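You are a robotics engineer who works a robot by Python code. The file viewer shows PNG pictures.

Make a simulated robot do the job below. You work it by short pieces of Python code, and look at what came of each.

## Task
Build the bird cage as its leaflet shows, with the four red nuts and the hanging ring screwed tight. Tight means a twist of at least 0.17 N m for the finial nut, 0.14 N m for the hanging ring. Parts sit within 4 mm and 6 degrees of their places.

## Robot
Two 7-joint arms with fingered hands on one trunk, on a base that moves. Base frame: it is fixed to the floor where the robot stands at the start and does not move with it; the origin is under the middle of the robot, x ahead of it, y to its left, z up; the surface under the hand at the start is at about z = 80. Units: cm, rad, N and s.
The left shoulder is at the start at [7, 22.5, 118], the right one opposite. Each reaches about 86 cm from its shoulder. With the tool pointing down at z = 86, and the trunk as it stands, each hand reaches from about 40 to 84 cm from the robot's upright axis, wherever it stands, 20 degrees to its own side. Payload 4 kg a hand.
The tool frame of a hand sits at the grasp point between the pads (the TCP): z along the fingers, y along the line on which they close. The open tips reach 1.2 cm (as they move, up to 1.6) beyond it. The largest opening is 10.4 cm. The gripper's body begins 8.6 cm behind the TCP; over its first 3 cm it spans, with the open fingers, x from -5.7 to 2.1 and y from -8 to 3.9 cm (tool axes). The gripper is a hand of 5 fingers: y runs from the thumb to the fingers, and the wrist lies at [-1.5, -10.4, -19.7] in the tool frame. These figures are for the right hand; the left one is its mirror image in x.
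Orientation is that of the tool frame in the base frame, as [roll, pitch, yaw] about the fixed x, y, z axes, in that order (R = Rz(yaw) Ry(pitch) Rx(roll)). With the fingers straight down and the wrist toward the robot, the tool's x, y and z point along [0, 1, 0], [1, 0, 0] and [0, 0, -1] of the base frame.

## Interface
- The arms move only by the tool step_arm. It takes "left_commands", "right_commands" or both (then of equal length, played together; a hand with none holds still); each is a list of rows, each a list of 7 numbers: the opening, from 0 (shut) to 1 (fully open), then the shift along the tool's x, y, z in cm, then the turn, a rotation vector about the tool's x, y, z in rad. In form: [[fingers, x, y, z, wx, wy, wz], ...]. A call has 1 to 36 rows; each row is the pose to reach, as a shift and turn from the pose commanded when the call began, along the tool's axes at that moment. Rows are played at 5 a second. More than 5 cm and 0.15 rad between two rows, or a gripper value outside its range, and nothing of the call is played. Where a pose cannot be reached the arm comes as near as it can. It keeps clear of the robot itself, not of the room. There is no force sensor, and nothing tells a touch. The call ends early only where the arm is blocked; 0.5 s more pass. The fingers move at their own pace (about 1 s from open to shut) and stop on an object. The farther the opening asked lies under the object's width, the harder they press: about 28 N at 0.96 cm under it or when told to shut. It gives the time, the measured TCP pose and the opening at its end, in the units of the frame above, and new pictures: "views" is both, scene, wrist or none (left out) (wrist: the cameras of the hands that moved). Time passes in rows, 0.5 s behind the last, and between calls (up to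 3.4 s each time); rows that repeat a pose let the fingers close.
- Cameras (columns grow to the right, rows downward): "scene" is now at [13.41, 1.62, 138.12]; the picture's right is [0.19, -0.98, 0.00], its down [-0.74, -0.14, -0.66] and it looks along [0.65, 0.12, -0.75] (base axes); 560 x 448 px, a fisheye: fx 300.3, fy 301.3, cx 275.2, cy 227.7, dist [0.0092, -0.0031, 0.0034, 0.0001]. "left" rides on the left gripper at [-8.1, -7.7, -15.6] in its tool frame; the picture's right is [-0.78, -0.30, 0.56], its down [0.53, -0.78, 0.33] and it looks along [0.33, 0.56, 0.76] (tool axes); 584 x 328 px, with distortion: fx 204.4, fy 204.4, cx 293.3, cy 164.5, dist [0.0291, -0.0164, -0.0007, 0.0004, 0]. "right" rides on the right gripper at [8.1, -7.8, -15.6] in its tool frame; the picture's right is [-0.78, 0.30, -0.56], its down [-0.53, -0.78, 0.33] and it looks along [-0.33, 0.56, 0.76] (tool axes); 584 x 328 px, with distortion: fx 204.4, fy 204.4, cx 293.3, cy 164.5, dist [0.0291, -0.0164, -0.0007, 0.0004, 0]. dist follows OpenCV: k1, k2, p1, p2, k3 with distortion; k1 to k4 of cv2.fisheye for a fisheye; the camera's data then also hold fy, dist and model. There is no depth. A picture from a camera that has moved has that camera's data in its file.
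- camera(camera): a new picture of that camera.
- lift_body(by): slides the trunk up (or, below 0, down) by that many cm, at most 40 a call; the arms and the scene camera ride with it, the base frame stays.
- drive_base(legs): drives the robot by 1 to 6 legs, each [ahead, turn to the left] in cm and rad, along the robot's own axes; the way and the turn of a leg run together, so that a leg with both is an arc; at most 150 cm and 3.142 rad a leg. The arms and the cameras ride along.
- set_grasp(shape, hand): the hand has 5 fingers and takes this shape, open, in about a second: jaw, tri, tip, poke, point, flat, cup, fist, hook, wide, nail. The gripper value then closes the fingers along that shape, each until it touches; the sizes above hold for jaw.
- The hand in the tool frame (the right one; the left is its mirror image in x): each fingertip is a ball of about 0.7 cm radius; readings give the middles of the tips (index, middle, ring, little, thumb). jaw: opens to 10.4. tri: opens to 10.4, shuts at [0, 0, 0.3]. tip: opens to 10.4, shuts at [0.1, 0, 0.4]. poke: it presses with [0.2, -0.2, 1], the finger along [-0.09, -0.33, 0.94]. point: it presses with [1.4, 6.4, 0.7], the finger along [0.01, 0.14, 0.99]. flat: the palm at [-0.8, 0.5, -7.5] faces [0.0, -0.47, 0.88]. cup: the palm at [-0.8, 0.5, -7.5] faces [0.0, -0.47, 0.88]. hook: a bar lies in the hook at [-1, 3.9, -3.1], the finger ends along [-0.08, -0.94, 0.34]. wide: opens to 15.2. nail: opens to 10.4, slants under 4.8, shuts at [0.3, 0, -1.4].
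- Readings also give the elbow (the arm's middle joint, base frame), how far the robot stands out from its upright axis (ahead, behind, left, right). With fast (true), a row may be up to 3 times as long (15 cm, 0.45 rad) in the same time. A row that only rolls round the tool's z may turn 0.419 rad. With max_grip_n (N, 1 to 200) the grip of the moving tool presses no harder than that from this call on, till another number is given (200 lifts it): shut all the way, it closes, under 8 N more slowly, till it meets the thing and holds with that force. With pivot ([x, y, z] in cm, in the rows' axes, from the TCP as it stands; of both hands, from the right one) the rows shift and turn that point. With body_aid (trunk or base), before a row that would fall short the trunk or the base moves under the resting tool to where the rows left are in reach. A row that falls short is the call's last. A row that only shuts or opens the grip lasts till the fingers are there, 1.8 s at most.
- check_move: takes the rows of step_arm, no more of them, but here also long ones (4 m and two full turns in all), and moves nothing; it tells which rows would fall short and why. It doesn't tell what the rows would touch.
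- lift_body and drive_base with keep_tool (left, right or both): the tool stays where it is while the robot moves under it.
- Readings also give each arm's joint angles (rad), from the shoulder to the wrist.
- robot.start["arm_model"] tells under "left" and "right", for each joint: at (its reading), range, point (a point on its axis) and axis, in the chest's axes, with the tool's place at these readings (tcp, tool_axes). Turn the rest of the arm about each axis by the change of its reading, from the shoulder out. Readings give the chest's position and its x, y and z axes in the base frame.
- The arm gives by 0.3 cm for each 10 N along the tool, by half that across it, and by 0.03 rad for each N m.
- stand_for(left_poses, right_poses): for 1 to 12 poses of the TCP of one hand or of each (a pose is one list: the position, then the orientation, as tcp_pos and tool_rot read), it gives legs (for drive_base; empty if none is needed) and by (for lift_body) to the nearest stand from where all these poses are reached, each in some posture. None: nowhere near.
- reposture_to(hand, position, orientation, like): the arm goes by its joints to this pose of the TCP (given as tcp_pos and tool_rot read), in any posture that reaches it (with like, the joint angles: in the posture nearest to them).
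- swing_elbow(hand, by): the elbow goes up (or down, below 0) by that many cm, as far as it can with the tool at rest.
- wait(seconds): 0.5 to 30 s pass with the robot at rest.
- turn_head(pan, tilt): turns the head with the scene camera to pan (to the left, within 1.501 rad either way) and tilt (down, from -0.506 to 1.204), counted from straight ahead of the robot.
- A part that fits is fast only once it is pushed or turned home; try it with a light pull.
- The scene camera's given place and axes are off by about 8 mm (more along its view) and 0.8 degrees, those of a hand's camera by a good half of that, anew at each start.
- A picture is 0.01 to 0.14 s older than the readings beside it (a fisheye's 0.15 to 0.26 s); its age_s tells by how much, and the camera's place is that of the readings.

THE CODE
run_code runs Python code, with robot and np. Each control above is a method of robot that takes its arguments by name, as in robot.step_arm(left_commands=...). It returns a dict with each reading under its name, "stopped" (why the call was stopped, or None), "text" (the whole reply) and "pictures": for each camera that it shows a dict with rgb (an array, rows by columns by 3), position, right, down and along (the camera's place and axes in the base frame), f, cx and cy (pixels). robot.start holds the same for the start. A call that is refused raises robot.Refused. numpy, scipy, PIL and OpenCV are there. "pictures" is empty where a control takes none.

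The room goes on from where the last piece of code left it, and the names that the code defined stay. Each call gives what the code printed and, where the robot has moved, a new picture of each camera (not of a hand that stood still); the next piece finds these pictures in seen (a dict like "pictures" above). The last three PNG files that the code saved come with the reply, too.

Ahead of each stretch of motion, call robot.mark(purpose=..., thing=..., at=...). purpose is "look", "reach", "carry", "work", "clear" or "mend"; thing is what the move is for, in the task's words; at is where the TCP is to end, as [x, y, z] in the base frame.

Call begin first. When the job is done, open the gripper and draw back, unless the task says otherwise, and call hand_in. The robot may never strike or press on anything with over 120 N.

Request:
begin()

```text
The code runs in /workdir/runs/start0.
time_s: 0.0
left_tcp_pos: [50.78, 33.54, 109.3]
left_tool_rot: [3.14, -0.002, 1.57]
left_opening: 10.34
left_shape: jaw
left_fingertips: [[-0.65, 5.83, 0.3], [1.15, 5.81, 0.38], [2.85, 6.01, 0.01], [4.25, 5.75, -1.92], [0.01, -5.91, 0.21]]
left_joint angles: [0.904, 0.983, -0.302, 2.03, 1.054, -1.815, 0.562]
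left_elbow: [23.11, 49.37, 107.99]
right_tcp_pos: [62.62, -6.99, 112.44]
right_tool_rot: [3.141, 0.0, 1.57]
right_opening: 10.34
right_shape: jaw
right_fingertips: [[0.6, 5.75, 0.3], [-1.16, 5.9, 0.36], [-2.76, 5.9, -0.04], [-4.22, 5.75, -1.92], [0.01, -5.88, 0.19]]
right_joint angles: [1.618, 0.394, -1.197, 1.506, -2.126, 1.637, -2.154]
right_elbow: [38.14, -33.29, 120.02]
trunk travel left (down, up): [-67.5, 26.5]
robot x, y, heading: [0.01, -0.3, 0.004]
stands out: [70.3, 27.0, 57.7, 41.0]
chest position: [0.08, 0.02, 117.92]
chest axes: [[1.0, 0.0, -0.0002], [0.0, 1.0, -0.0001], [0.0002, 0.0001, 1.0]]
head pan, tilt: [0.188, 0.846]
at 0 s; pictures: scene, right, left
```

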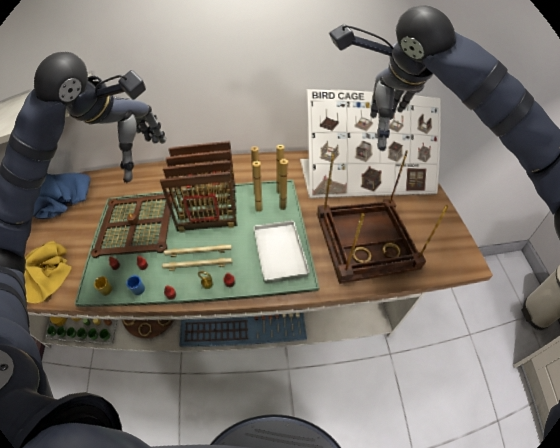

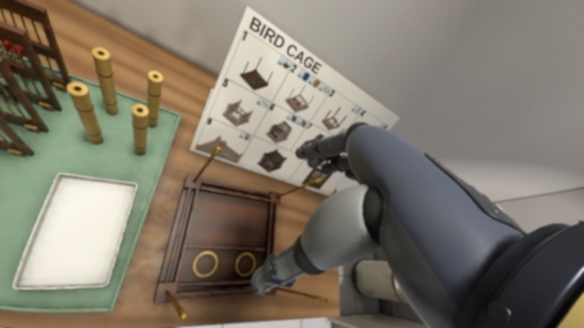

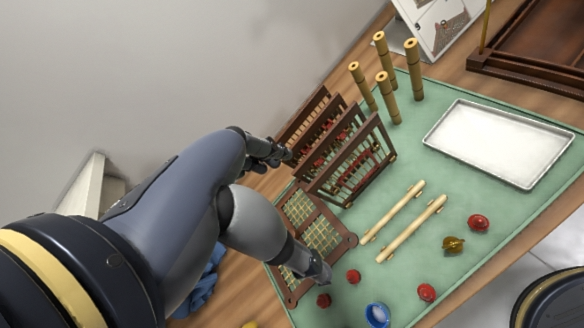

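```python
from PIL import Image
import cv2, json
S=robot.start
print(S.keys())
for k,v in S['pictures'].items():
    print(k,{a:b for a,b in v.items() if a!='rgb'})
print(S['arm_model'])
def crop(p,box,s,name):
    im=Image.fromarray(p['rgb'] if isinstance(p,dict) else p).crop(box)
    im=im.resize((int(im.width*s),int(im.height*s)),Image.BICUBIC); im.save(name)
crop(S['pictures']['scene'],(290,80,460,210),7,'a.png')
crop(S['pictures']['scene'],(60,130,330,320),5,'b.png')
crop(S['pictures']['right'],(140,0,410,328),4,'c.png')
```

```text
dict_keys(['stopped', 'text', 'time_s', 'left_tcp_pos', 'left_tool_rot', 'left_opening', 'left_shape', 'left_fingertips', 'left_joint angles', 'left_elbow', 'right_tcp_pos', 'right_tool_rot', 'right_opening', 'right_shape', 'right_fingertips', 'right_joint angles', 'right_elbow', 'trunk travel left (down, up)', 'robot x, y, heading', 'stands out', 'chest position', 'chest axes', 'head pan, tilt', 'pictures', 'arm_model'])
scene {'position': array([ 13.41,   1.62, 138.12]), 'right': array([ 1.879e-01, -9.822e-01,  1.000e-04]), 'down': array([-0.7362, -0.1409, -0.6619]), 'along': array([ 0.6501,  0.1243, -0.7496]), 'f': 300.3, 'cx': 275.2, 'cy': 227.7, 'fy': 301.3, 'dist': array([ 0.0092, -0.0031,  0.0034,  0.0001]), 'model': 'fisheye', 'age_s': 0.228}
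right {'position': array([ 55.03,   1.22, 127.98]), 'right': array([ 0.2963, -0.7759,  0.5569]), 'down': array([-0.7769, -0.5349, -0.332 ]), 'along': array([ 0.5555, -0.3343, -0.7614]), 'f': 204.4, 'cx': 293.3, 'cy': 164.5, 'fy': 204.4, 'dist': array([ 0.0291, -0.0164, -0.0007,  0.0004,  0.    ]), 'model': 'radial', 'age_s': 0.048}
left {'position': array([ 43.18,  25.23, 124.88]), 'right': array([-0.2969, -0.7764, -0.556 ]), 'down': array([-0.7768,  0.535 , -0.3323]), 'along': array([ 0.5554,  0.3332, -0.7619]), 'f': 204.4, 'cx': 293.3, 'cy': 164.5, 'fy': 204.4, 'dist': array([ 0.0291, -0.0164, -0.0007,  0.0004,  0.    ]), 'model': 'radial', 'age_s': 0.044}
{'left': {'at': [0.90478, 0.98192, -0.30281, 2.02999, 1.05453, -1.81567, 0.56217], 'range': [[-1.15192, 2.96706], [-0.40143, 2.56563], [-2.56563, 2.56563], [0.03491, 2.51327], [-2.86234, 2.86234], [-2.00713, 2.00713], [-3.00197, 3.00197]], 'point': [[6.98, 15.49, 0.01], [6.98, 22.49, 0.01], [11.3, 30.72, -3.38], [22.96, 49.6, -10.11], [29.49, 45.81, -3.38], [40.24, 34.91, 11.12], [43.55, 34.91, 6.73]], 'axis': [[0.0, -1.0, -0.0001], [0.6177, -0.0001, 0.7864], [-0.4368, -0.8316, 0.3429], [0.4401, -0.53, -0.7249], [-0.5097, 0.5171, -0.6876], [-0.4256, -0.8461, -0.3208], [-0.6018, -0.0001, 0.7986]], 'slides': [False, False, False, False, False, False, False], 'tcp': [50.68, 33.41, -8.61], 'tool_axes': [[-0.0001, 1.0, 0.0], [1.0, 0.0001, 0.0], [0.0, 0.0, -1.0]]}, 'right': {'at': [1.61809, 0.39375, -1.19677, 1.50587, -2.12564, 1.63747, -2.15374], 'range': [[-1.15192, 2.96706], [-0.40143, 2.56563], [-2.56563, 2.56563], [0.03491, 2.51327], [-2.86234, 2.86234], [-2.00713, 2.00713], [-3.00197, 3.00197]], 'point': [[6.98, -15.51, 0.01], [6.98, -22.51, 0.01], [16.11, -26.31, 0.44], [38.1, -33.46, 2.21], [43.85, -26.07, 6.06], [52.25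, -8.51, 14.16], [55.56, -8.51, 9.76]], 'axis': [[0.0, -1.0, -0.0001], [0.0475, 0.0001, -0.9989], [0.9224, -0.3837, 0.0438], [-0.1842, -0.3375, 0.9231], [0.3985, 0.8329, 0.384], [-0.6667, 0.5506, -0.5024], [0.6019, 0.0002, -0.7985]], 'slides': [False, False, False, False, False, False, False], 'tcp': [62.69, -7.01, -5.57], 'tool_axes': [[0.0, 1.0, 0.0002], [1.0, 0.0, 0.0001], [0.0001, 0.0002, -1.0]]}}
at 0 s; pictures: a.png, b.png, c.png
```

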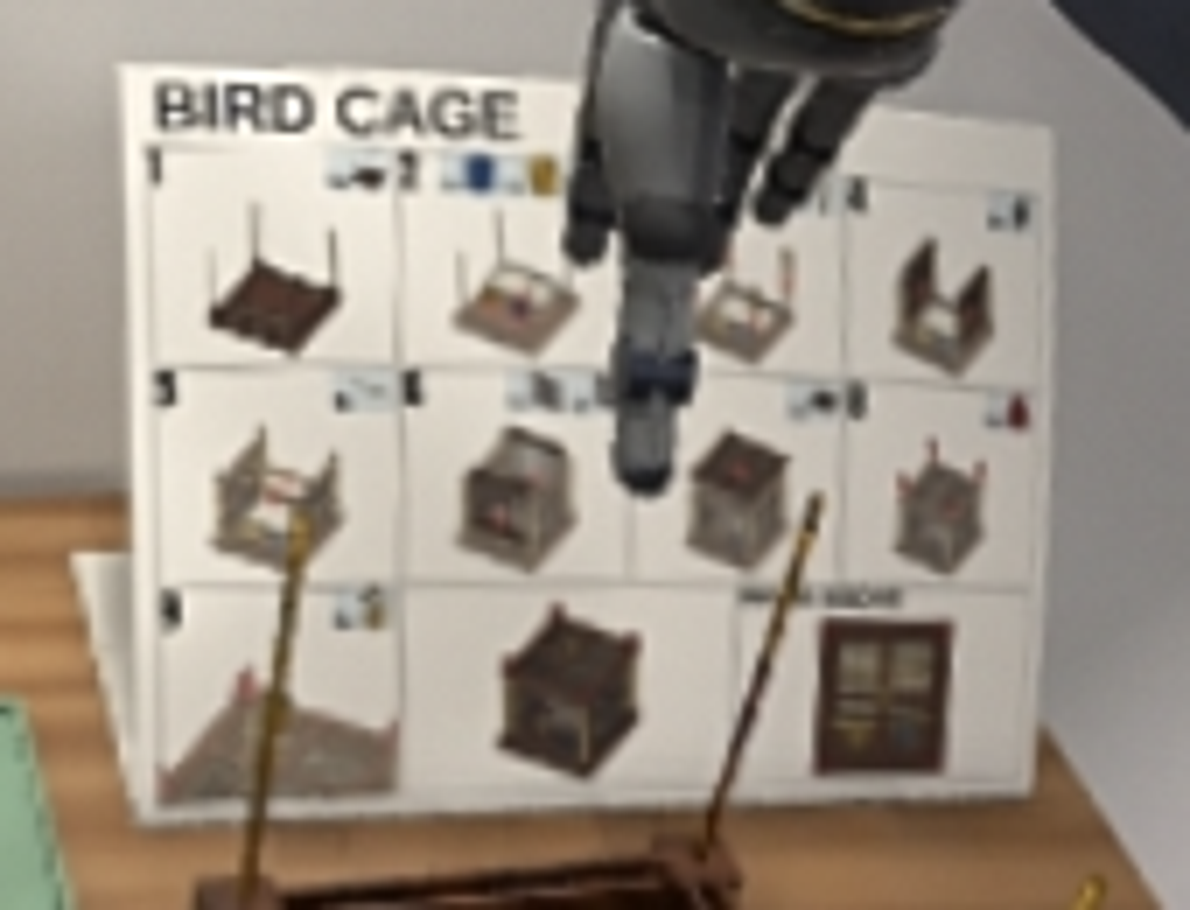

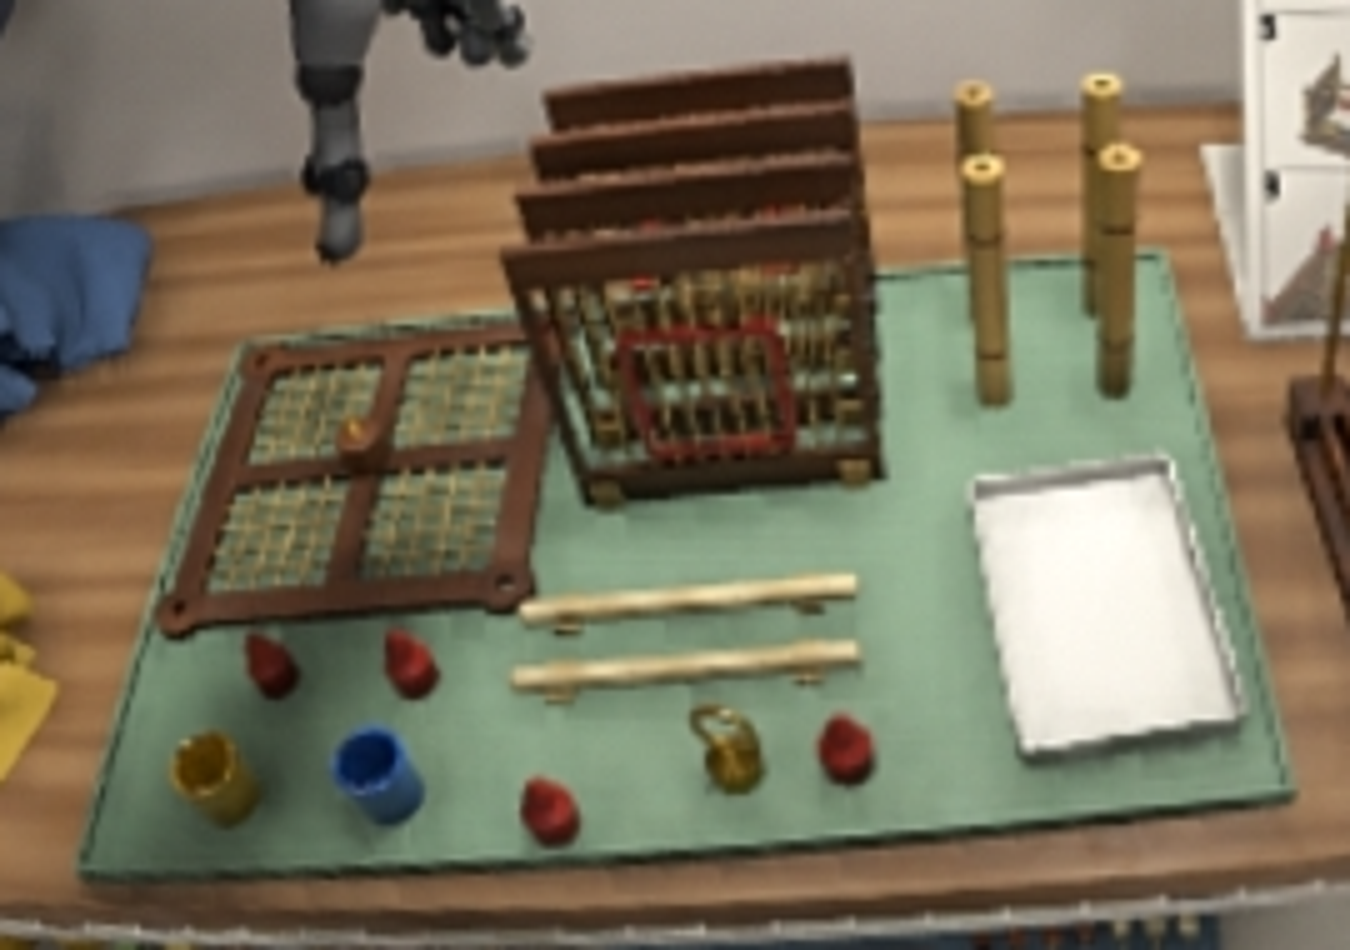

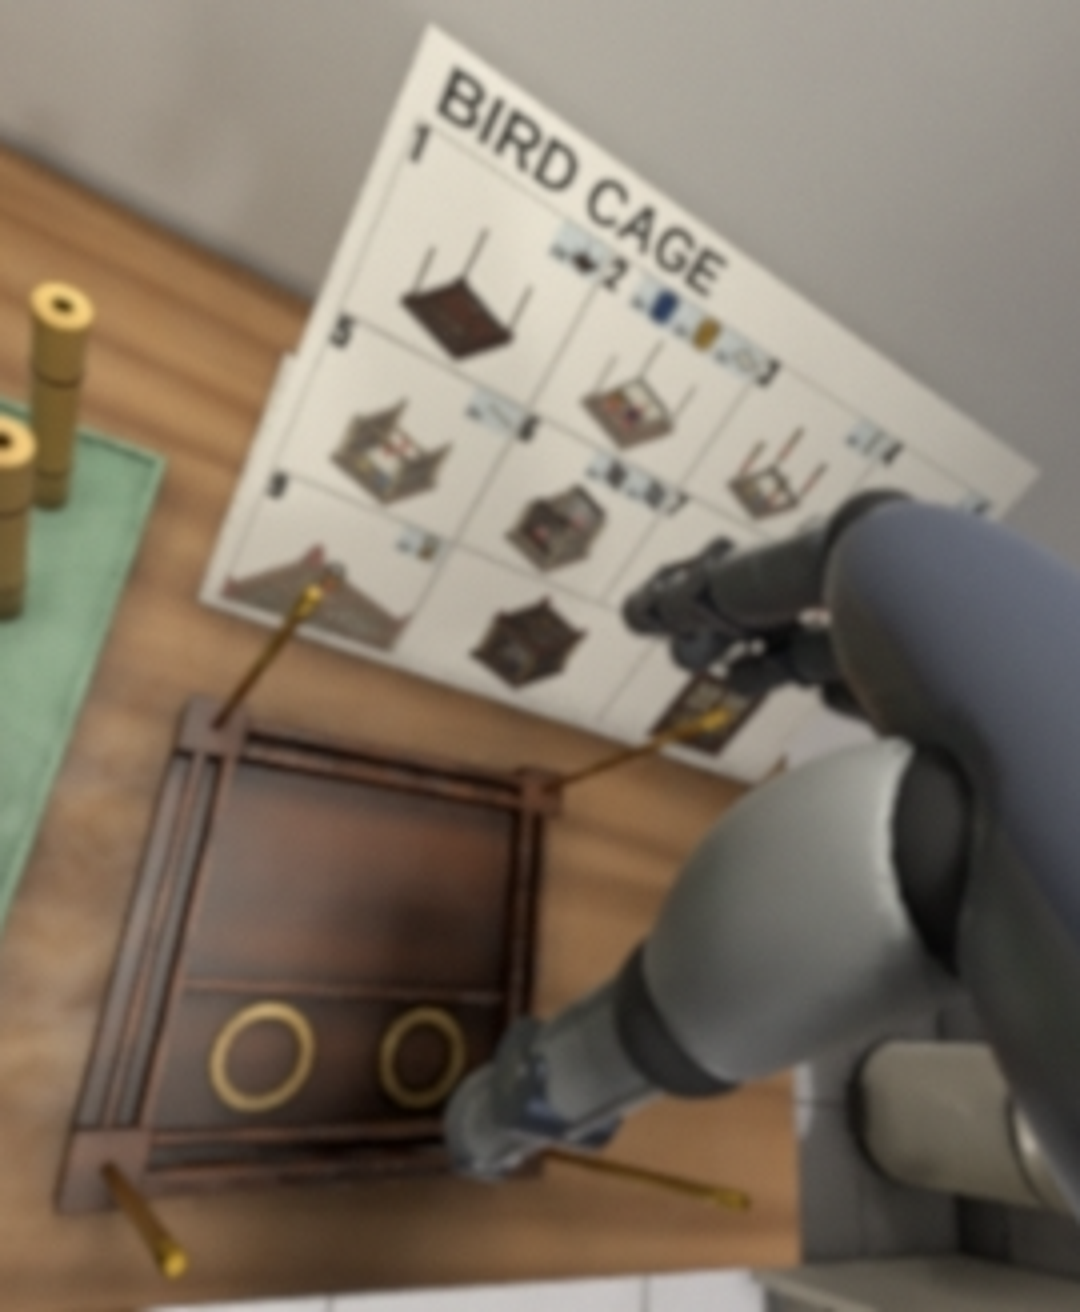

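```python
from scipy.spatial.transform import Rotation as Rot
from scipy.optimize import least_squares
from PIL import ImageDraw
np.set_printoptions(precision=2,suppress=True,linewidth=160)
def camR(p):
    R=np.array([p['right'],p['down'],p['along']],float).T
    u,s,vt=np.linalg.svd(R); return u@vt
def ray(p,uv):
    K=np.array([[p['f'],0,p['cx']],[0,p['fy'],p['cy']],[0,0,1]])
    pts=np.array(uv,float).reshape(-1,1,2)
    if p['model']=='fisheye': n=cv2.fisheye.undistortPoints(pts,K,np.array(p['dist'],float))
    else: n=cv2.undistortPoints(pts,K,np.array(p['dist'],float))
    n=n.reshape(-1,2); d=np.c_[n,np.ones(len(n))]@camR(p).T
    d/=np.linalg.norm(d,axis=1)[:,None]
    return d[0] if np.ndim(uv)==1 else d
def proj(p,X):
    X=np.array(X,float); one=X.ndim==1
    c=(X.reshape(-1,3)-p['position'])@camR(p)
    d=p['dist']
    if p['model']=='fisheye':
        r=np.hypot(c[:,0],c[:,1]); th=np.arctan2(r,c[:,2]); t=th*(1+d[0]*th**2+d[1]*th**4+d[2]*th**6+d[3]*th**8)
        x=c[:,0]/np.maximum(r,1e-9)*t; y=c[:,1]/np.maximum(r,1e-9)*t
    else:
        a=c[:,0]/c[:,2]; b=c[:,1]/c[:,2]; r2=a*a+b*b; k=1+d[0]*r2+d[1]*r2*r2
        x=a*k+2*d[2]*a*b+d[3]*(r2+2*a*a); y=b*k+d[2]*(r2+2*b*b)+2*d[3]*a*b
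    o=np.c_[p['f']*x+p['cx'],p['fy']*y+p['cy']]
    return o[0] if one else o
def onz(p,uv,z):
    d=ray(p,uv); o=np.array(p['position'])
    return o+d*((z-o[2])/d[...,2])[...,None]
def tri(*obs):
    A=np.zeros((3,3)); b=np.zeros(3)
    for p,uv in obs:
        d=ray(p,uv); M=np.eye(3)-np.outer(d,d); A+=M; b+=M@p['position']
    X=np.linalg.solve(A,b)
    return X,[np.round(proj(p,X)-uv,1) for p,uv in obs]
def shot(cam,n=6):
    ps=[robot.camera(camera=cam)['pictures'][cam] for i in range(n)]
    p=dict(ps[-1]); p['rgb']=np.clip(np.mean([q['rgb'].astype(float) for q in ps],0)+.5,0,255).astype(np.uint8); return p
def zoom(p,box,s,name,pts=None,lines=None,gain=1.0,gamma=1.0,step=None):
    x0,y0,x1,y1=[int(v) for v in box]
    a=p['rgb']
    if gain!=1 or gamma!=1: a=np.clip(255*(a/255.*gain)**gamma,0,255).astype(np.uint8)
    im=Image.fromarray(a).crop((x0,y0,x1,y1)).resize((int((x1-x0)*s),int((y1-y0)*s)),Image.BICUBIC)
    d=ImageDraw.Draw(im)
    T=lambda u,v:((u-x0+.5)*s,(v-y0+.5)*s)
    step=step or (10 if s>=5 else 20)
    for u in range((x0//step+1)*step,x1,step):
        X=T(u,0)[0]; d.line([X,0,X,8],fill=(255,255,0)); d.text((X+2,8),str(u),fill=(255,255,0))
    for v in range((y0//step+1)*step,y1,step):
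        Y=T(0,v)[1]; d.line([0,Y,8,Y],fill=(255,255,0)); d.text((10,Y-5),str(v),fill=(255,255,0))
    if pts is not None:
        for q in proj(p,np.array(pts,float).reshape(-1,3)):
            X,Y=T(*q); d.line([X-5,Y,X+5,Y],fill=(0,255,255)); d.line([X,Y-5,X,Y+5],fill=(0,255,255))
    if lines is not None:
        for L in lines:
            L=np.array(L,float); LL=np.concatenate([np.linspace(L[i],L[i+1],8) for i in range(len(L)-1)])
            d.line([T(*q) for q in proj(p,LL)],fill=(0,255,255))
    im.save(name)
sc0=shot('scene'); l0=shot('left'); r0=shot('right')
zoom(sc0,(300,130,470,300),7,'a.png',gamma=.7)
zoom(l0,(250,0,584,328),4,'b.png',gamma=.8)
zoom(r0,(0,30,340,328),4,'c.png',gamma=.8)
```

```text
at 0 s; pictures: a.png, b.png, c.png
```

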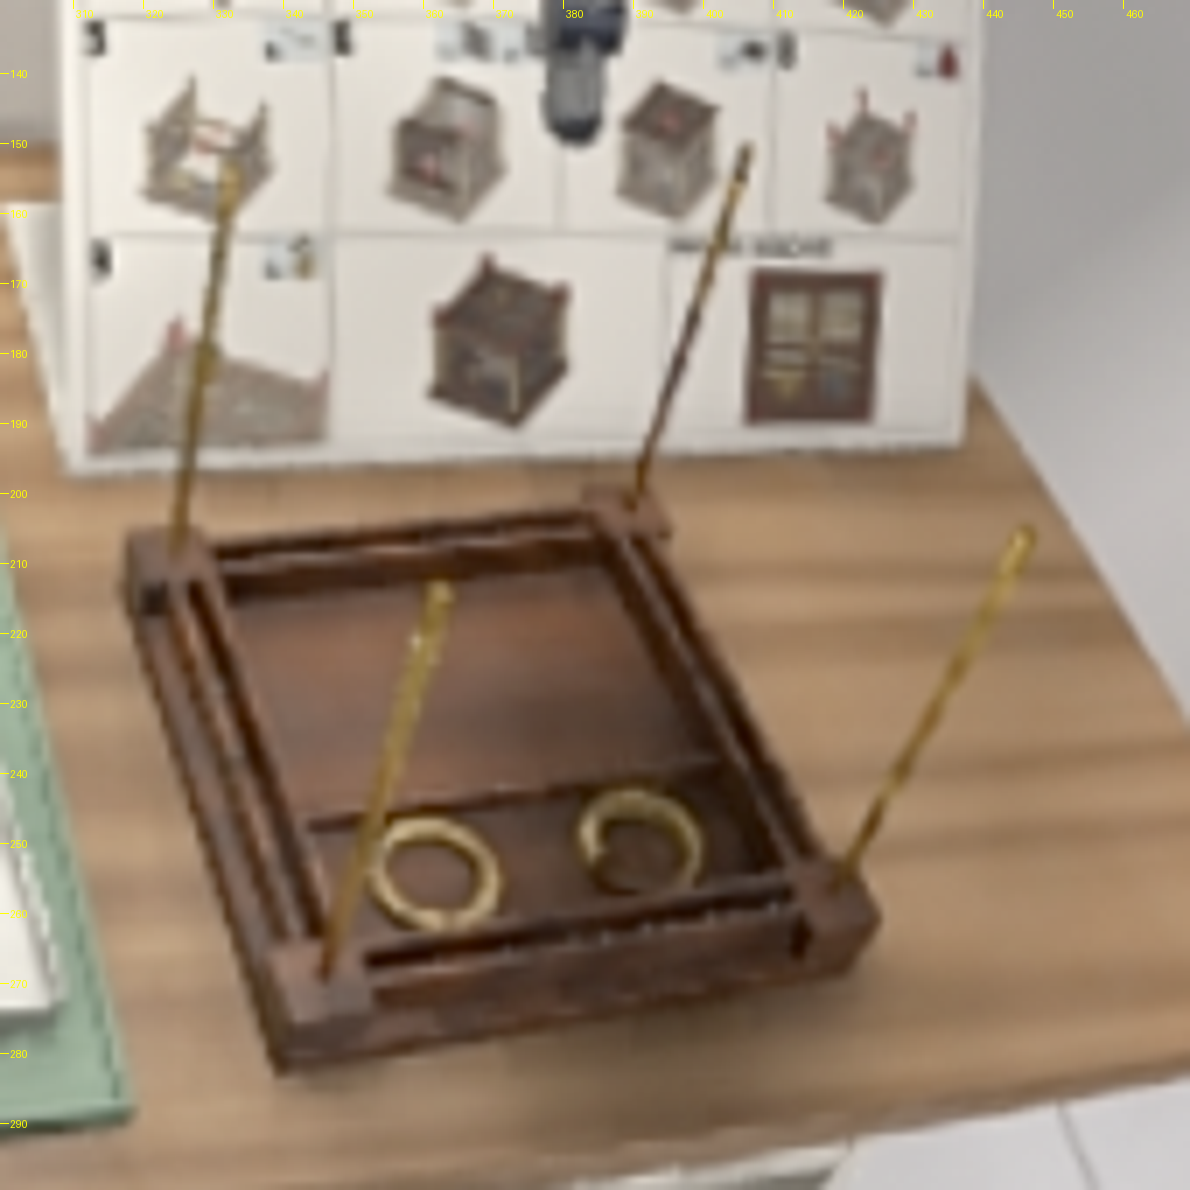

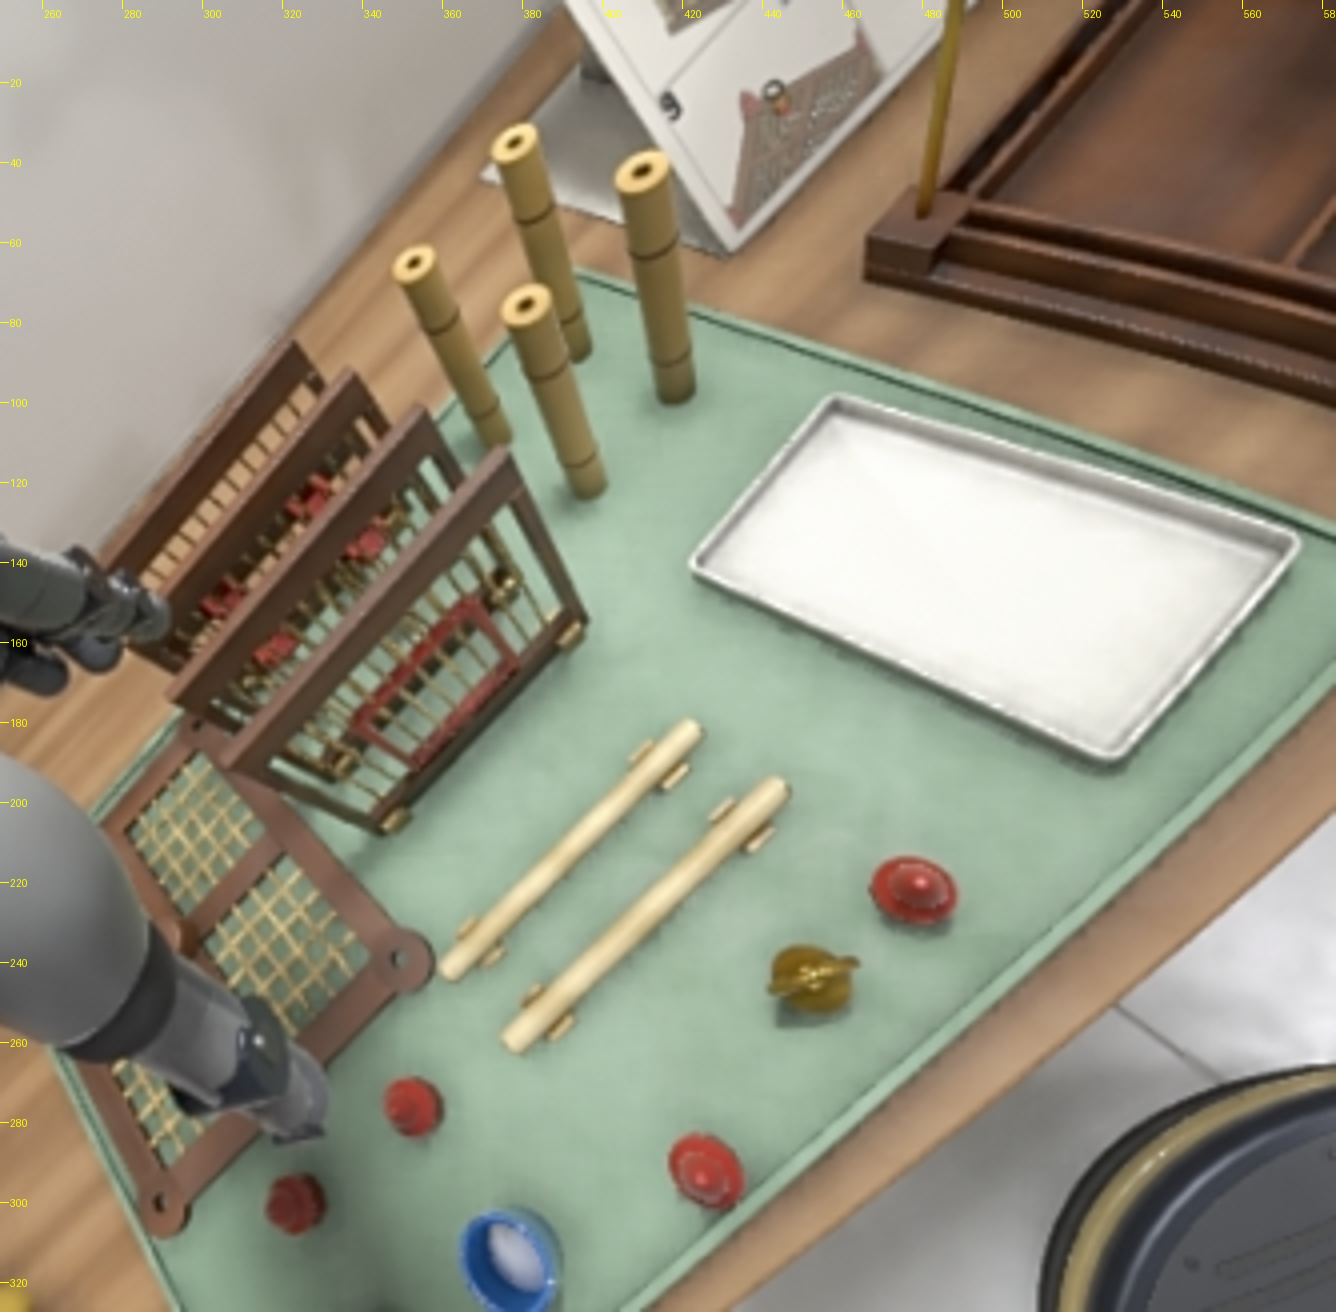

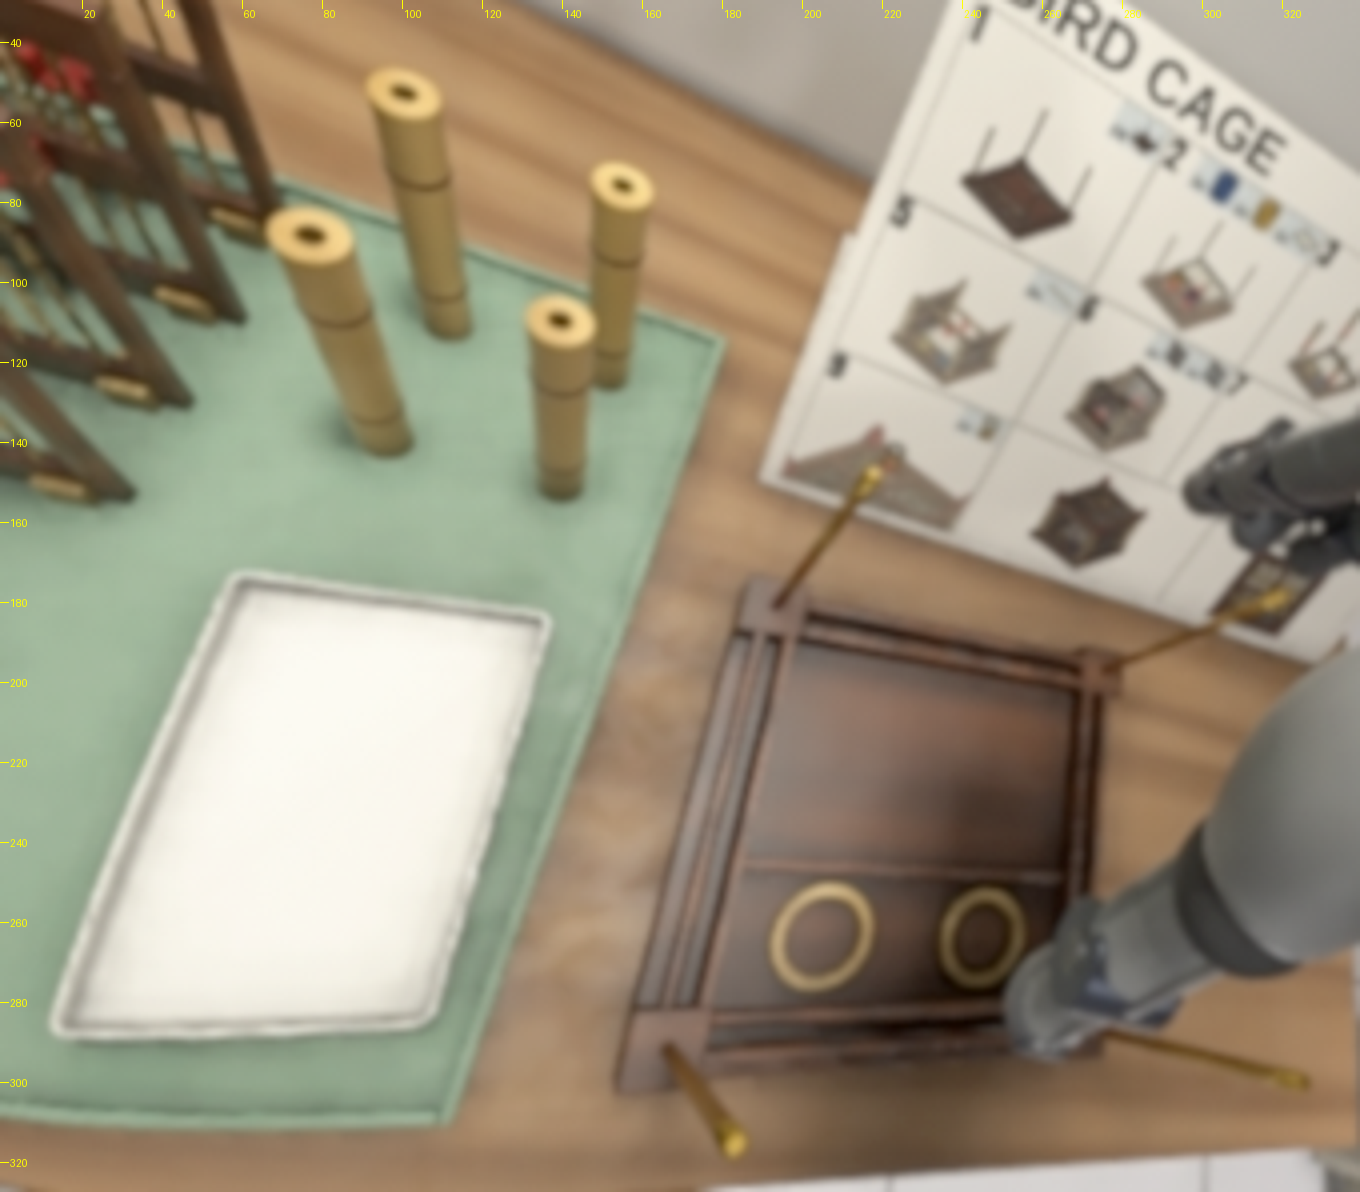

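```python
zoom(sc0,(220,135,330,300),8,'a.png',gamma=.8)
zoom(sc0,(70,185,240,310),8,'b.png',gamma=.8)
zoom(sc0,(150,135,250,240),12,'c.png',gamma=.6)
```

```text
at 0 s; pictures: a.png, b.png, c.png
```

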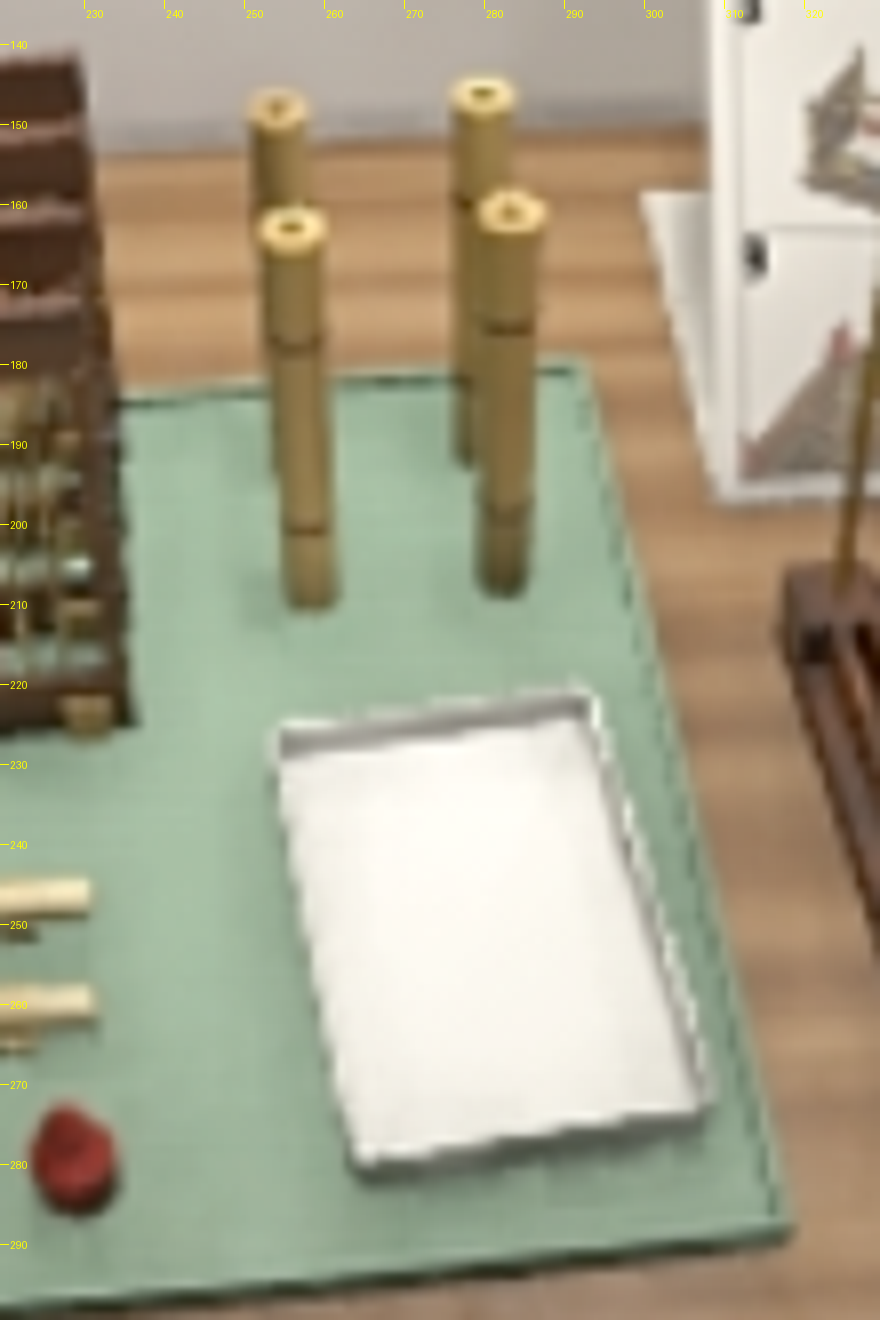

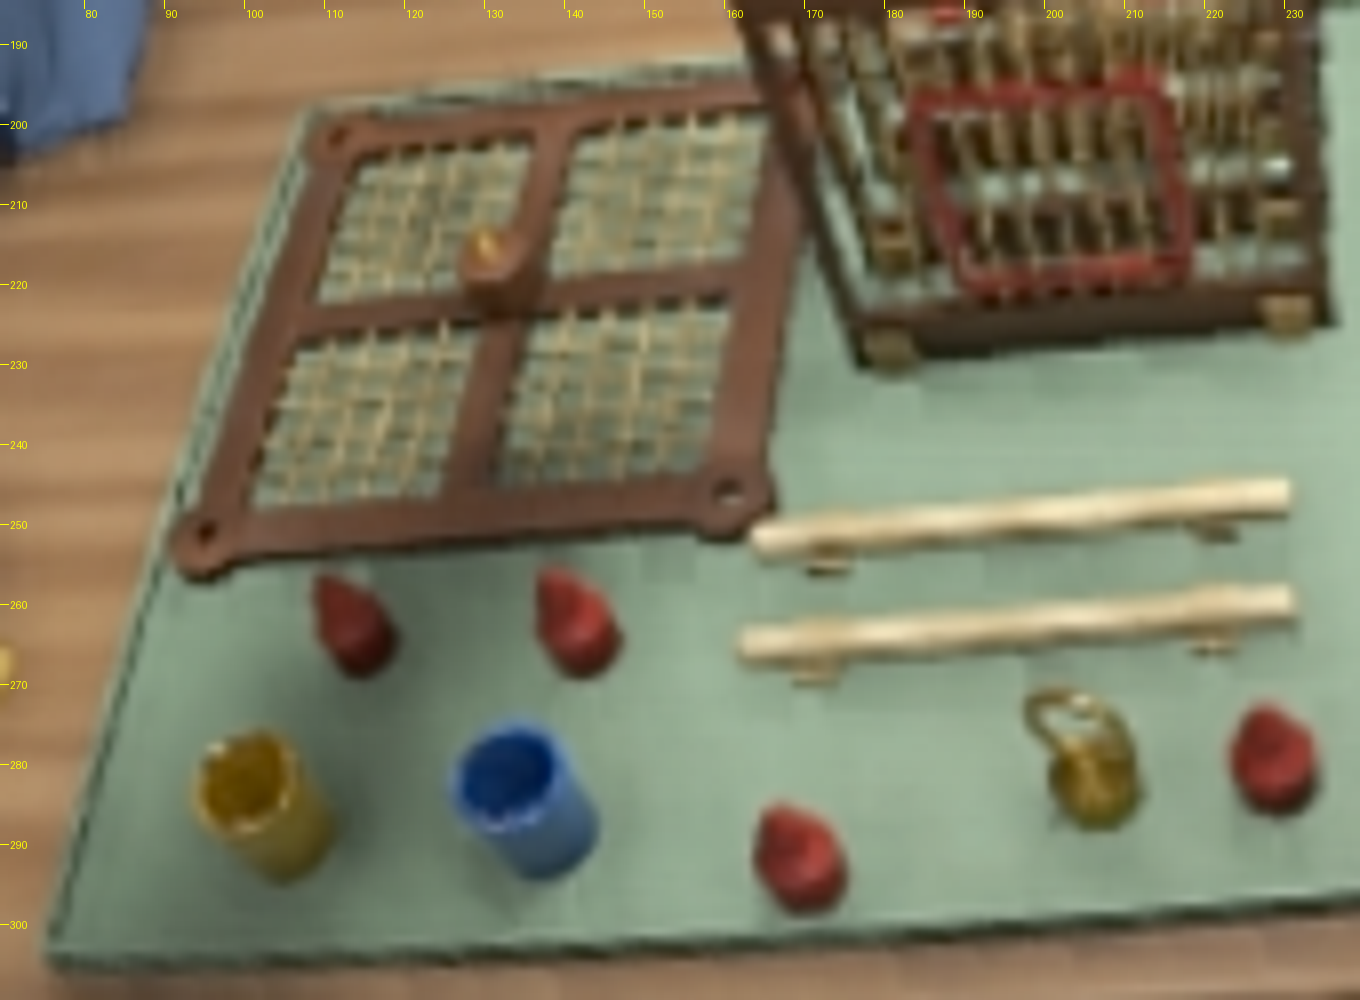

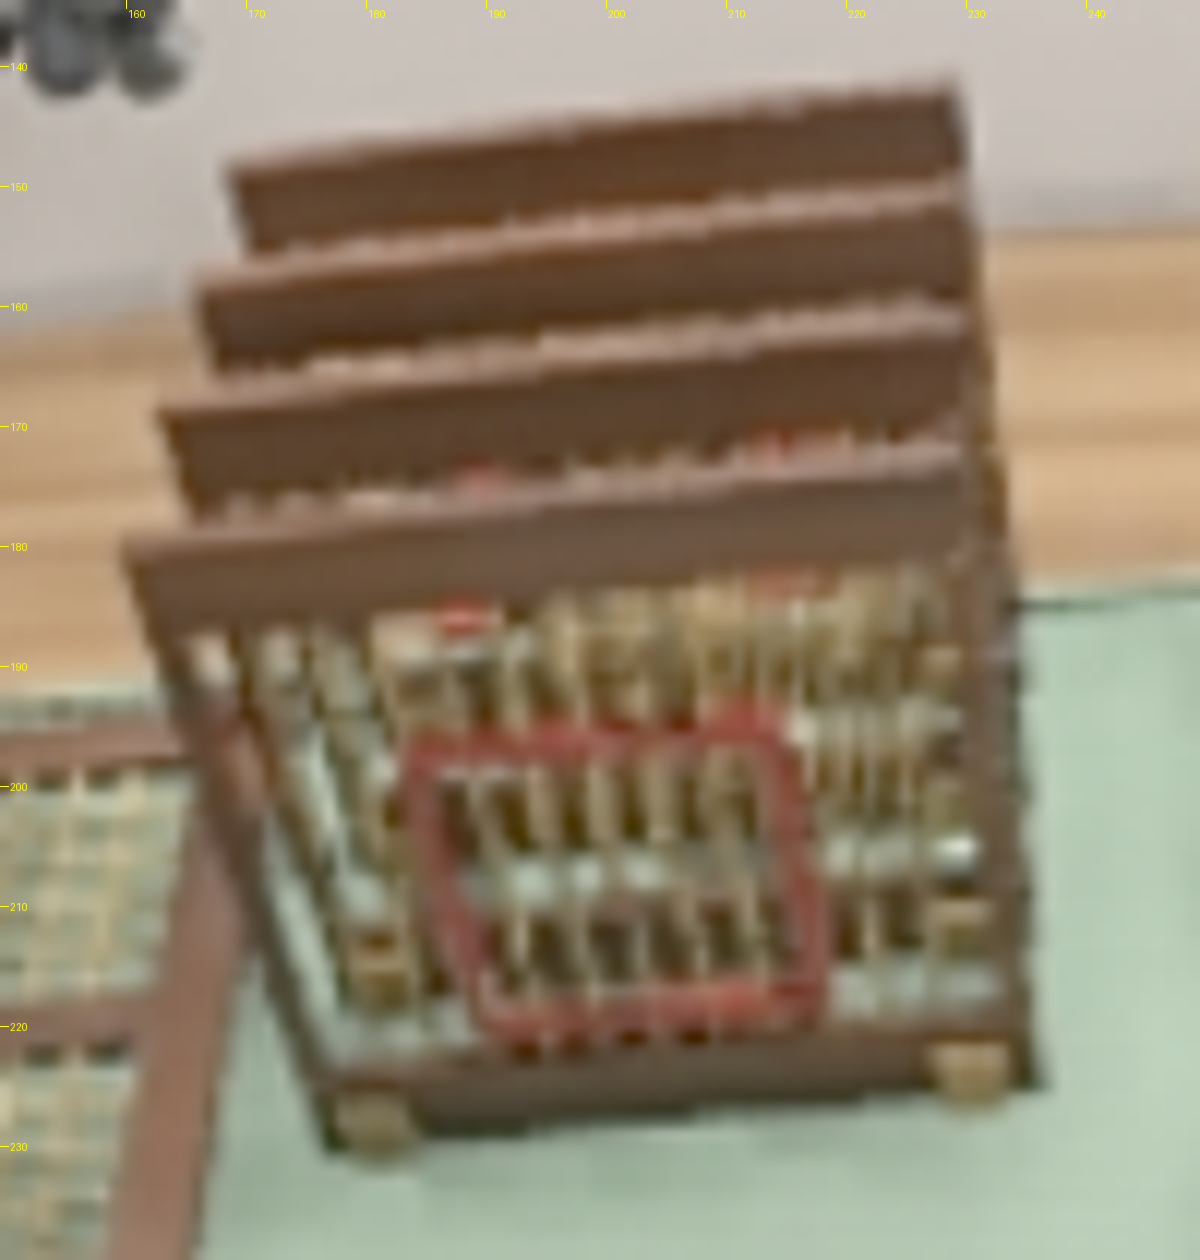

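```python
PICS={'sc0':(sc0,'scene'),'l0':(l0,'left'),'r0':(r0,'right')}
OBS=[]
def add(pic,box0,s,d,w=1.0):
    for n,(X,Y) in d.items():
        global OBS
        OBS=[o for o in OBS if not(o[0]==pic and o[1]==n)]
        OBS.append((pic,n,np.array([box0[0]+X/s-.5,box0[1]+Y/s-.5]),w))
add('sc0',(220,135),8,dict(tNL=(291,228),tNR=(511,211),tFL=(277,107),tFR=(483,93),trFL=(275,727),trFR=(592,692),trNR=(712,1104),trNL=(358,1164),matFR=(584,357),matNR=(796,1230)))
add('sc0',(70,185),8,dict(rfNR=(729,492),rfNL=(207,532),p1R=(1291,493),p1L=(752,541),p2R=(1295,601),p2L=(739,645),blue=(508,777),yel=(246,783)))
add('sc0',(150,135),12,dict(w1L=(120,546),w2L=(156,402),w3L=(193,277),w4L=(226,165),w4R=(958,83),w3R=(968,184),w2R=(972,310),w1R=(980,446)),.6)
add('sc0',(300,130),7,dict(bFL=(176,556),bNL=(324,978),bFR=(633,508),bNR=(836,886),rFL=(231,172),rNL=(441,590),rFR=(746,150),rNR=(1026,533),ringL=(435,873),ringR=(640,845)))
add('l0',(250,0),4,dict(tNL=(526,304),tNR=(642,171),tFL=(415,263),tFR=(514,143),trFL=(691,567),trFR=(834,394),trNR=(1300,540),trNL=(1113,760),rfNR=(399,959),rfNL=(160,1203),p1R=(694,726),p1L=(446,973),p2R=(781,784),p2L=(509,1044),blue=(506,1262),bFL=(924,214)))
add('l0',(250,0),4,dict(w1R=(503,447),w2R=(418,408),w3R=(352,371),w4R=(293,342),w1L=(222,767),w2L=(170,692)),.6)
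add('r0',(0,30),4,dict(tNL=(310,234),tNR=(560,320),tFL=(404,92),tFR=(622,186),trFL=(232,572),trFR=(550,616),trNR=(431,1026),trNL=(52,1034),matFR=(726,340),matNR=(448,1124),bFL=(778,603),bNL=(668,1046),bFR=(1103,672),rFL=(874,474),rNL=(735,1143),rFR=(1283,597),rNR=(1302,1081),ringL=(822,936),ringR=(983,937)))
CORR={c:np.zeros(6) for c in('scene','left','right')}
def fix(p,cam,c=None):
    c=CORR[cam] if c is None else c
    R=camR(p); q=dict(p); R2=R@Rot.from_rotvec(c[3:]).as_matrix()
    q['position']=np.array(p['position'])+R@c[:3]; q['right'],q['down'],q['along']=R2.T; return q
def C(name): return fix(*PICS[name])
P={}
EXTRA=[]
def bundle(verbose=True):
    names=sorted({o[1] for o in OBS if sum(1 for k in OBS if k[1]==o[1])>1})
    obs=[o for o in OBS if o[1] in names]
    X0=np.array([tri(*[(C(o[0]),o[2]) for o in obs if o[1]==n])[0] for n in names])
    cams=['scene','left','right']; sig={'scene':[.5,.5,.8,.01,.01,.01],'left':[.3,.3,.4,.006,.006,.006],'right':[.3,.3,.4,.006,.006,.006]}
    pics=sorted({o[0] for o in obs})
    grp={k:[o for o in obs if o[0]==k] for k in pics}
    def f(x,det=False):
        cs={c:x[6*i:6*i+6] for i,c in enumerate(cams)}; X=dict(zip(names,x[18:].reshape(-1,3))); r=[]; D=[]
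        for k in pics:
            p,c=PICS[k]; q=fix(p,c,cs[c]); g=grp[k]
            e=proj(q,np.array([X[o[1]] for o in g]))-np.array([o[2] for o in g])
            r.append((e*np.array([o[3] for o in g])[:,None]/.45).ravel()); D+=[(k,o[1],ee) for o,ee in zip(g,e)]
        if det: return D
        for c in cams: r.append(cs[c]/sig[c])
        for fn in EXTRA: r.append(np.atleast_1d(fn(X,cs)))
        return np.concatenate(r)
    s=least_squares(f,np.r_[np.concatenate([CORR[c] for c in cams]),X0.ravel()],loss='soft_l1',f_scale=2)
    for i,c in enumerate(cams): CORR[c]=s.x[6*i:6*i+6]; print(c,CORR[c][:3],np.degrees(CORR[c][3:]))
    P.update(dict(zip(names,s.x[18:].reshape(-1,3))))
    D=f(s.x,True); print('rms',np.sqrt(np.mean([d[2]**2 for d in D])),[(d[0],d[1],d[2]) for d in D if np.abs(d[2]).max()>1])
    if verbose:
        for n in names: print(n,P[n])
bundle()
```

```text
scene [-0.47 -0.06  0.68] [ 0.26 -0.37 -0.16]
left [-0.26 -0.02 -0.48] [-0.07 -0.05  0.31]
right [0.05 0.25 0.65] [ 0.05  0.36 -0.42]
rms 0.25485404215567437 []
bFL [69.71  0.4  83.87]
bFR [ 75.72 -17.25  84.1 ]
bNL [51.89 -5.79 83.85]
blue [38.65 39.25 84.48]
matFR [82.18 10.65 81.87]
matNR [47.4  -0.53 81.75]
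p1L [49.47 36.85 82.1 ]
p1R [54.56 21.14 82.13]
p2L [45.7  35.6  82.25]
p2R [50.75 19.9  82.18]
rFL [ 69.83   0.48 100.57]
rFR [ 75.57 -17.07 100.99]
rNL [ 51.85  -5.74 101.1 ]
rNR [ 58.08 -23.42 100.94]
rfNL [45.22 56.58 82.25]
rfNR [51.03 38.66 82.01]
ringL [57.45 -9.53 82.86]
ringR [ 60.1  -17.03  82.69]
tFL [74.74 19.63 96.49]
tFR [76.71 13.54 96.46]
tNL [68.61 17.65 96.52]
tNR [70.59 11.56 96.49]
trFL [60.97 17.03 83.26]
trFR [64.72  7.86 83.02]
trNL [46.52 11.2  83.04]
trNR [50.21  2.06 82.94]
w1L [57.32 37.04 97.99]
w1R [62.54 21.78 97.86]
w2L [61.53 38.08 98.14]
w2R [66.62 23.25 97.79]
w3R [70.26 24.47 98.13]
w4R [73.99 25.83 98.18]
at 0 s; pictures: none, as the robot has not moved
```

```python
AM=S['arm_model']
def fk(h,q,chest=None,full=False):
    m=AM[h]; R=np.eye(3); t=np.zeros(3); pts=[]; axs=[]
    for i in range(7):
        a=np.array(m['axis'][i]); a=a/np.linalg.norm(a); p=np.array(m['point'][i])
        pts.append(R@p+t); axs.append(R@a)
        Ri=Rot.from_rotvec(a*(q[i]-m['at'][i])).as_matrix()
        t=t+R@(p-Ri@p); R=R@Ri
    Rc,pc=chest or CH()
    pos=Rc@(R@np.array(m['tcp'])+t)+pc; Rt=Rc@R@np.array(m['tool_axes']).T
    if full: return pos,Rt,np.array(pts)@Rc.T+pc,np.array(axs)@Rc.T
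    return pos,Rt
LAST=dict(S)
def CH(): return np.array(LAST['chest axes']).T,np.array(LAST['chest position'])
def ik(h,pos,R,q0,chest=None,it=60):
    q=np.array(q0,float); lo,hi=np.array(AM[h]['range']).T; mid=(lo+hi)/2; hw=(hi-lo)/2
    for k in range(it):
        p,Rt,pts,axs=fk(h,q,chest,True)
        e=np.r_[(pos-p)/20,Rot.from_matrix(R@Rt.T).as_rotvec()]
        J=np.r_[np.cross(axs,p-pts).T/20,axs.T]
        Ji=J.T@np.linalg.inv(J@J.T+1e-3*np.eye(6))
        g=-((q-mid)/hw)**5*.15
        dq=Ji@e+(np.eye(7)-Ji@J)@g*(k<it-8)
        dq*=min(1,.3/max(1e-9,np.abs(dq).max()))
        q=np.clip(q+dq,lo+.01,hi-.01)
    p,Rt=fk(h,q,chest)
    return q,np.linalg.norm(p-pos),np.linalg.norm(Rot.from_matrix(R@Rt.T).as_rotvec()),np.min(np.minimum(q-lo,hi-q))
RD=np.array([[0,1,0],[1,0,0],[0,0,-1.]]).T
def Rz(d): return Rot.from_euler('z',d,degrees=True).as_matrix()
def down(yaw,tx=0,ty=0): return Rz(yaw)@RD@Rot.from_euler('xy',[tx,ty],degrees=True).as_matrix()
def meas(h,r=None):
    r=r or LAST; return np.array(r[h+'_tcp_pos'],float),Rot.from_euler('xyz',r[h+'_tool_rot']).as_matrix()
def yawof(R): return np.degrees(np.arctan2(R[1,1],R[0,1]))
for h in('left','right'):
    print(fk(h,S[h+'_joint angles'])[0],meas(h)[0])
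sc=C('sc0')
for uv in[(40,312),(200,310),(330,302),(492,279),(437,184),(300,150),(100,172)]: print(uv,onz(sc,uv,80.6))
for h in('left','right'):
  for nm,pos in dict(cage=(63.8,-11.5,100),NL=(51.9,-5.8,102),FR=(75.6,-17.2,102),FRhi=(75.6,-17.2,116),NR=(58,-23.4,102),ring=(58,-13,85),roof=(57,50,85),rack=(65,31,97)).items():
    out=[]
    for sgn in(1,-1):
        q=S[h+'_joint angles']; y=0
        for y in range(0,sgn*220,sgn*10):
            q,e,er,mg=ik(h,np.array(pos,float),down(y),q,it=60 if y==0 else 20)
            if e>.3 or er>.02: break
        out.append(y)
    print(h,nm,out)
```

```text
[ 50.76  33.48 109.3 ] [ 50.78  33.54 109.3 ]
[ 62.78  -7.   112.33] [ 62.62  -6.99 112.44]
(40, 312) [24.55 64.77 80.6 ]
(200, 310) [37.68 23.36 80.6 ]
(330, 302) [45.08 -3.41 80.6 ]
(492, 279) [ 56.92 -47.12  80.6 ]
(437, 184) [ 92.81 -36.54  80.6 ]
(300, 150) [99.95 10.78 80.6 ]
(100, 172) [77.8  79.16 80.6 ]
left cage [50, -100]
left NL [110, -180]
left FR [0, 0]
left FRhi [0, 0]
left NR [0, 0]
left ring [50, -120]
left roof [160, -90]
left rack [140, -110]
right cage [50, -120]
right NL [60, -210]
right FR [30, -70]
right FRhi [20, -60]
right NR [40, -150]
right ring [50, -210]
right roof [0, 0]
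right rack [0, 0]
at 0 s; pictures: none, as the robot has not moved
```

```python
def chest_at(x,y,hd,lift): return Rz(hd),np.array([x,y,117.92+lift])
def yawrange(h,pos,ch,y0,q0=None):
    q0=S[h+'_joint angles'] if q0 is None else q0
    q1,e,er,mg=ik(h,np.array(pos,float),down(y0),q0,ch,it=60)
    if e>.3 or er>.02: return None
    out=[]
    for sgn in(1,-1):
        q=q1; ok=y0
        for y in range(y0,y0+sgn*260,sgn*10):
            q,e,er,mg=ik(h,np.array(pos,float),down(y),q,ch,it=14)
            if e>.3 or er>.02: break
            ok=y
        out.append(ok)
    return out
T=dict(NL=(51.9,-5.8,102),FL=(69.8,.4,102),FR=(75.6,-17.2,102),NR=(58,-23.4,102),FRhi=(75.6,-17.2,116),ring=(58,-13,85),roof=(57,50,85),yel=(36,48,85),tube=(76,13,96))
for st in[(10,0,0,0),(10,0,0,10),(10,0,0,20),(13,-3,-10,10),(14,-6,-10,15)]:
    ch=chest_at(*st); print(st,{k:yawrange('left',v,ch,-30 if k not in('roof','yel','tube') else 20) for k,v in T.items()})
```

```text
(10, 0, 0, 0) {'NL': [100, -250], 'FL': [90, -140], 'FR': [0, -70], 'NR': [0, -120], 'FRhi': [-20, -50], 'ring': [40, -160], 'roof': [100, -170], 'yel': [270, -200], 'tube': [110, -110]}
(10, 0, 0, 10) {'NL': [70, -250], 'FL': [100, -140], 'FR': [0, -70], 'NR': [0, -120], 'FRhi': [0, -60], 'ring': [40, -140], 'roof': [130, -150], 'yel': [270, -200], 'tube': [100, -100]}
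(10, 0, 0, 20) {'NL': [10, -250], 'FL': [90, -120], 'FR': [-10, -50], 'NR': [0, -120], 'FRhi': [0, -70], 'ring': [30, -120], 'roof': [160, -80], 'yel': [270, -190], 'tube': [80, -80]}
(13, -3, -10, 10) {'NL': [50, -280], 'FL': [110, -220], 'FR': [60, -110], 'NR': [60, -190], 'FRhi': [60, -110], 'ring': [60, -240], 'roof': [240, -160], 'yel': [270, -180], 'tube': [70, -170]}
(14, -6, -10, 15) {'NL': [-10, -280], 'FL': [30, -230], 'FR': [70, -120], 'NR': [80, -220], 'FRhi': [80, -130], 'ring': [80, -240], 'roof': [220, -110], 'yel': [270, -170], 'tube': [70, -180]}
at 0 s; pictures: none, as the robot has not moved
```

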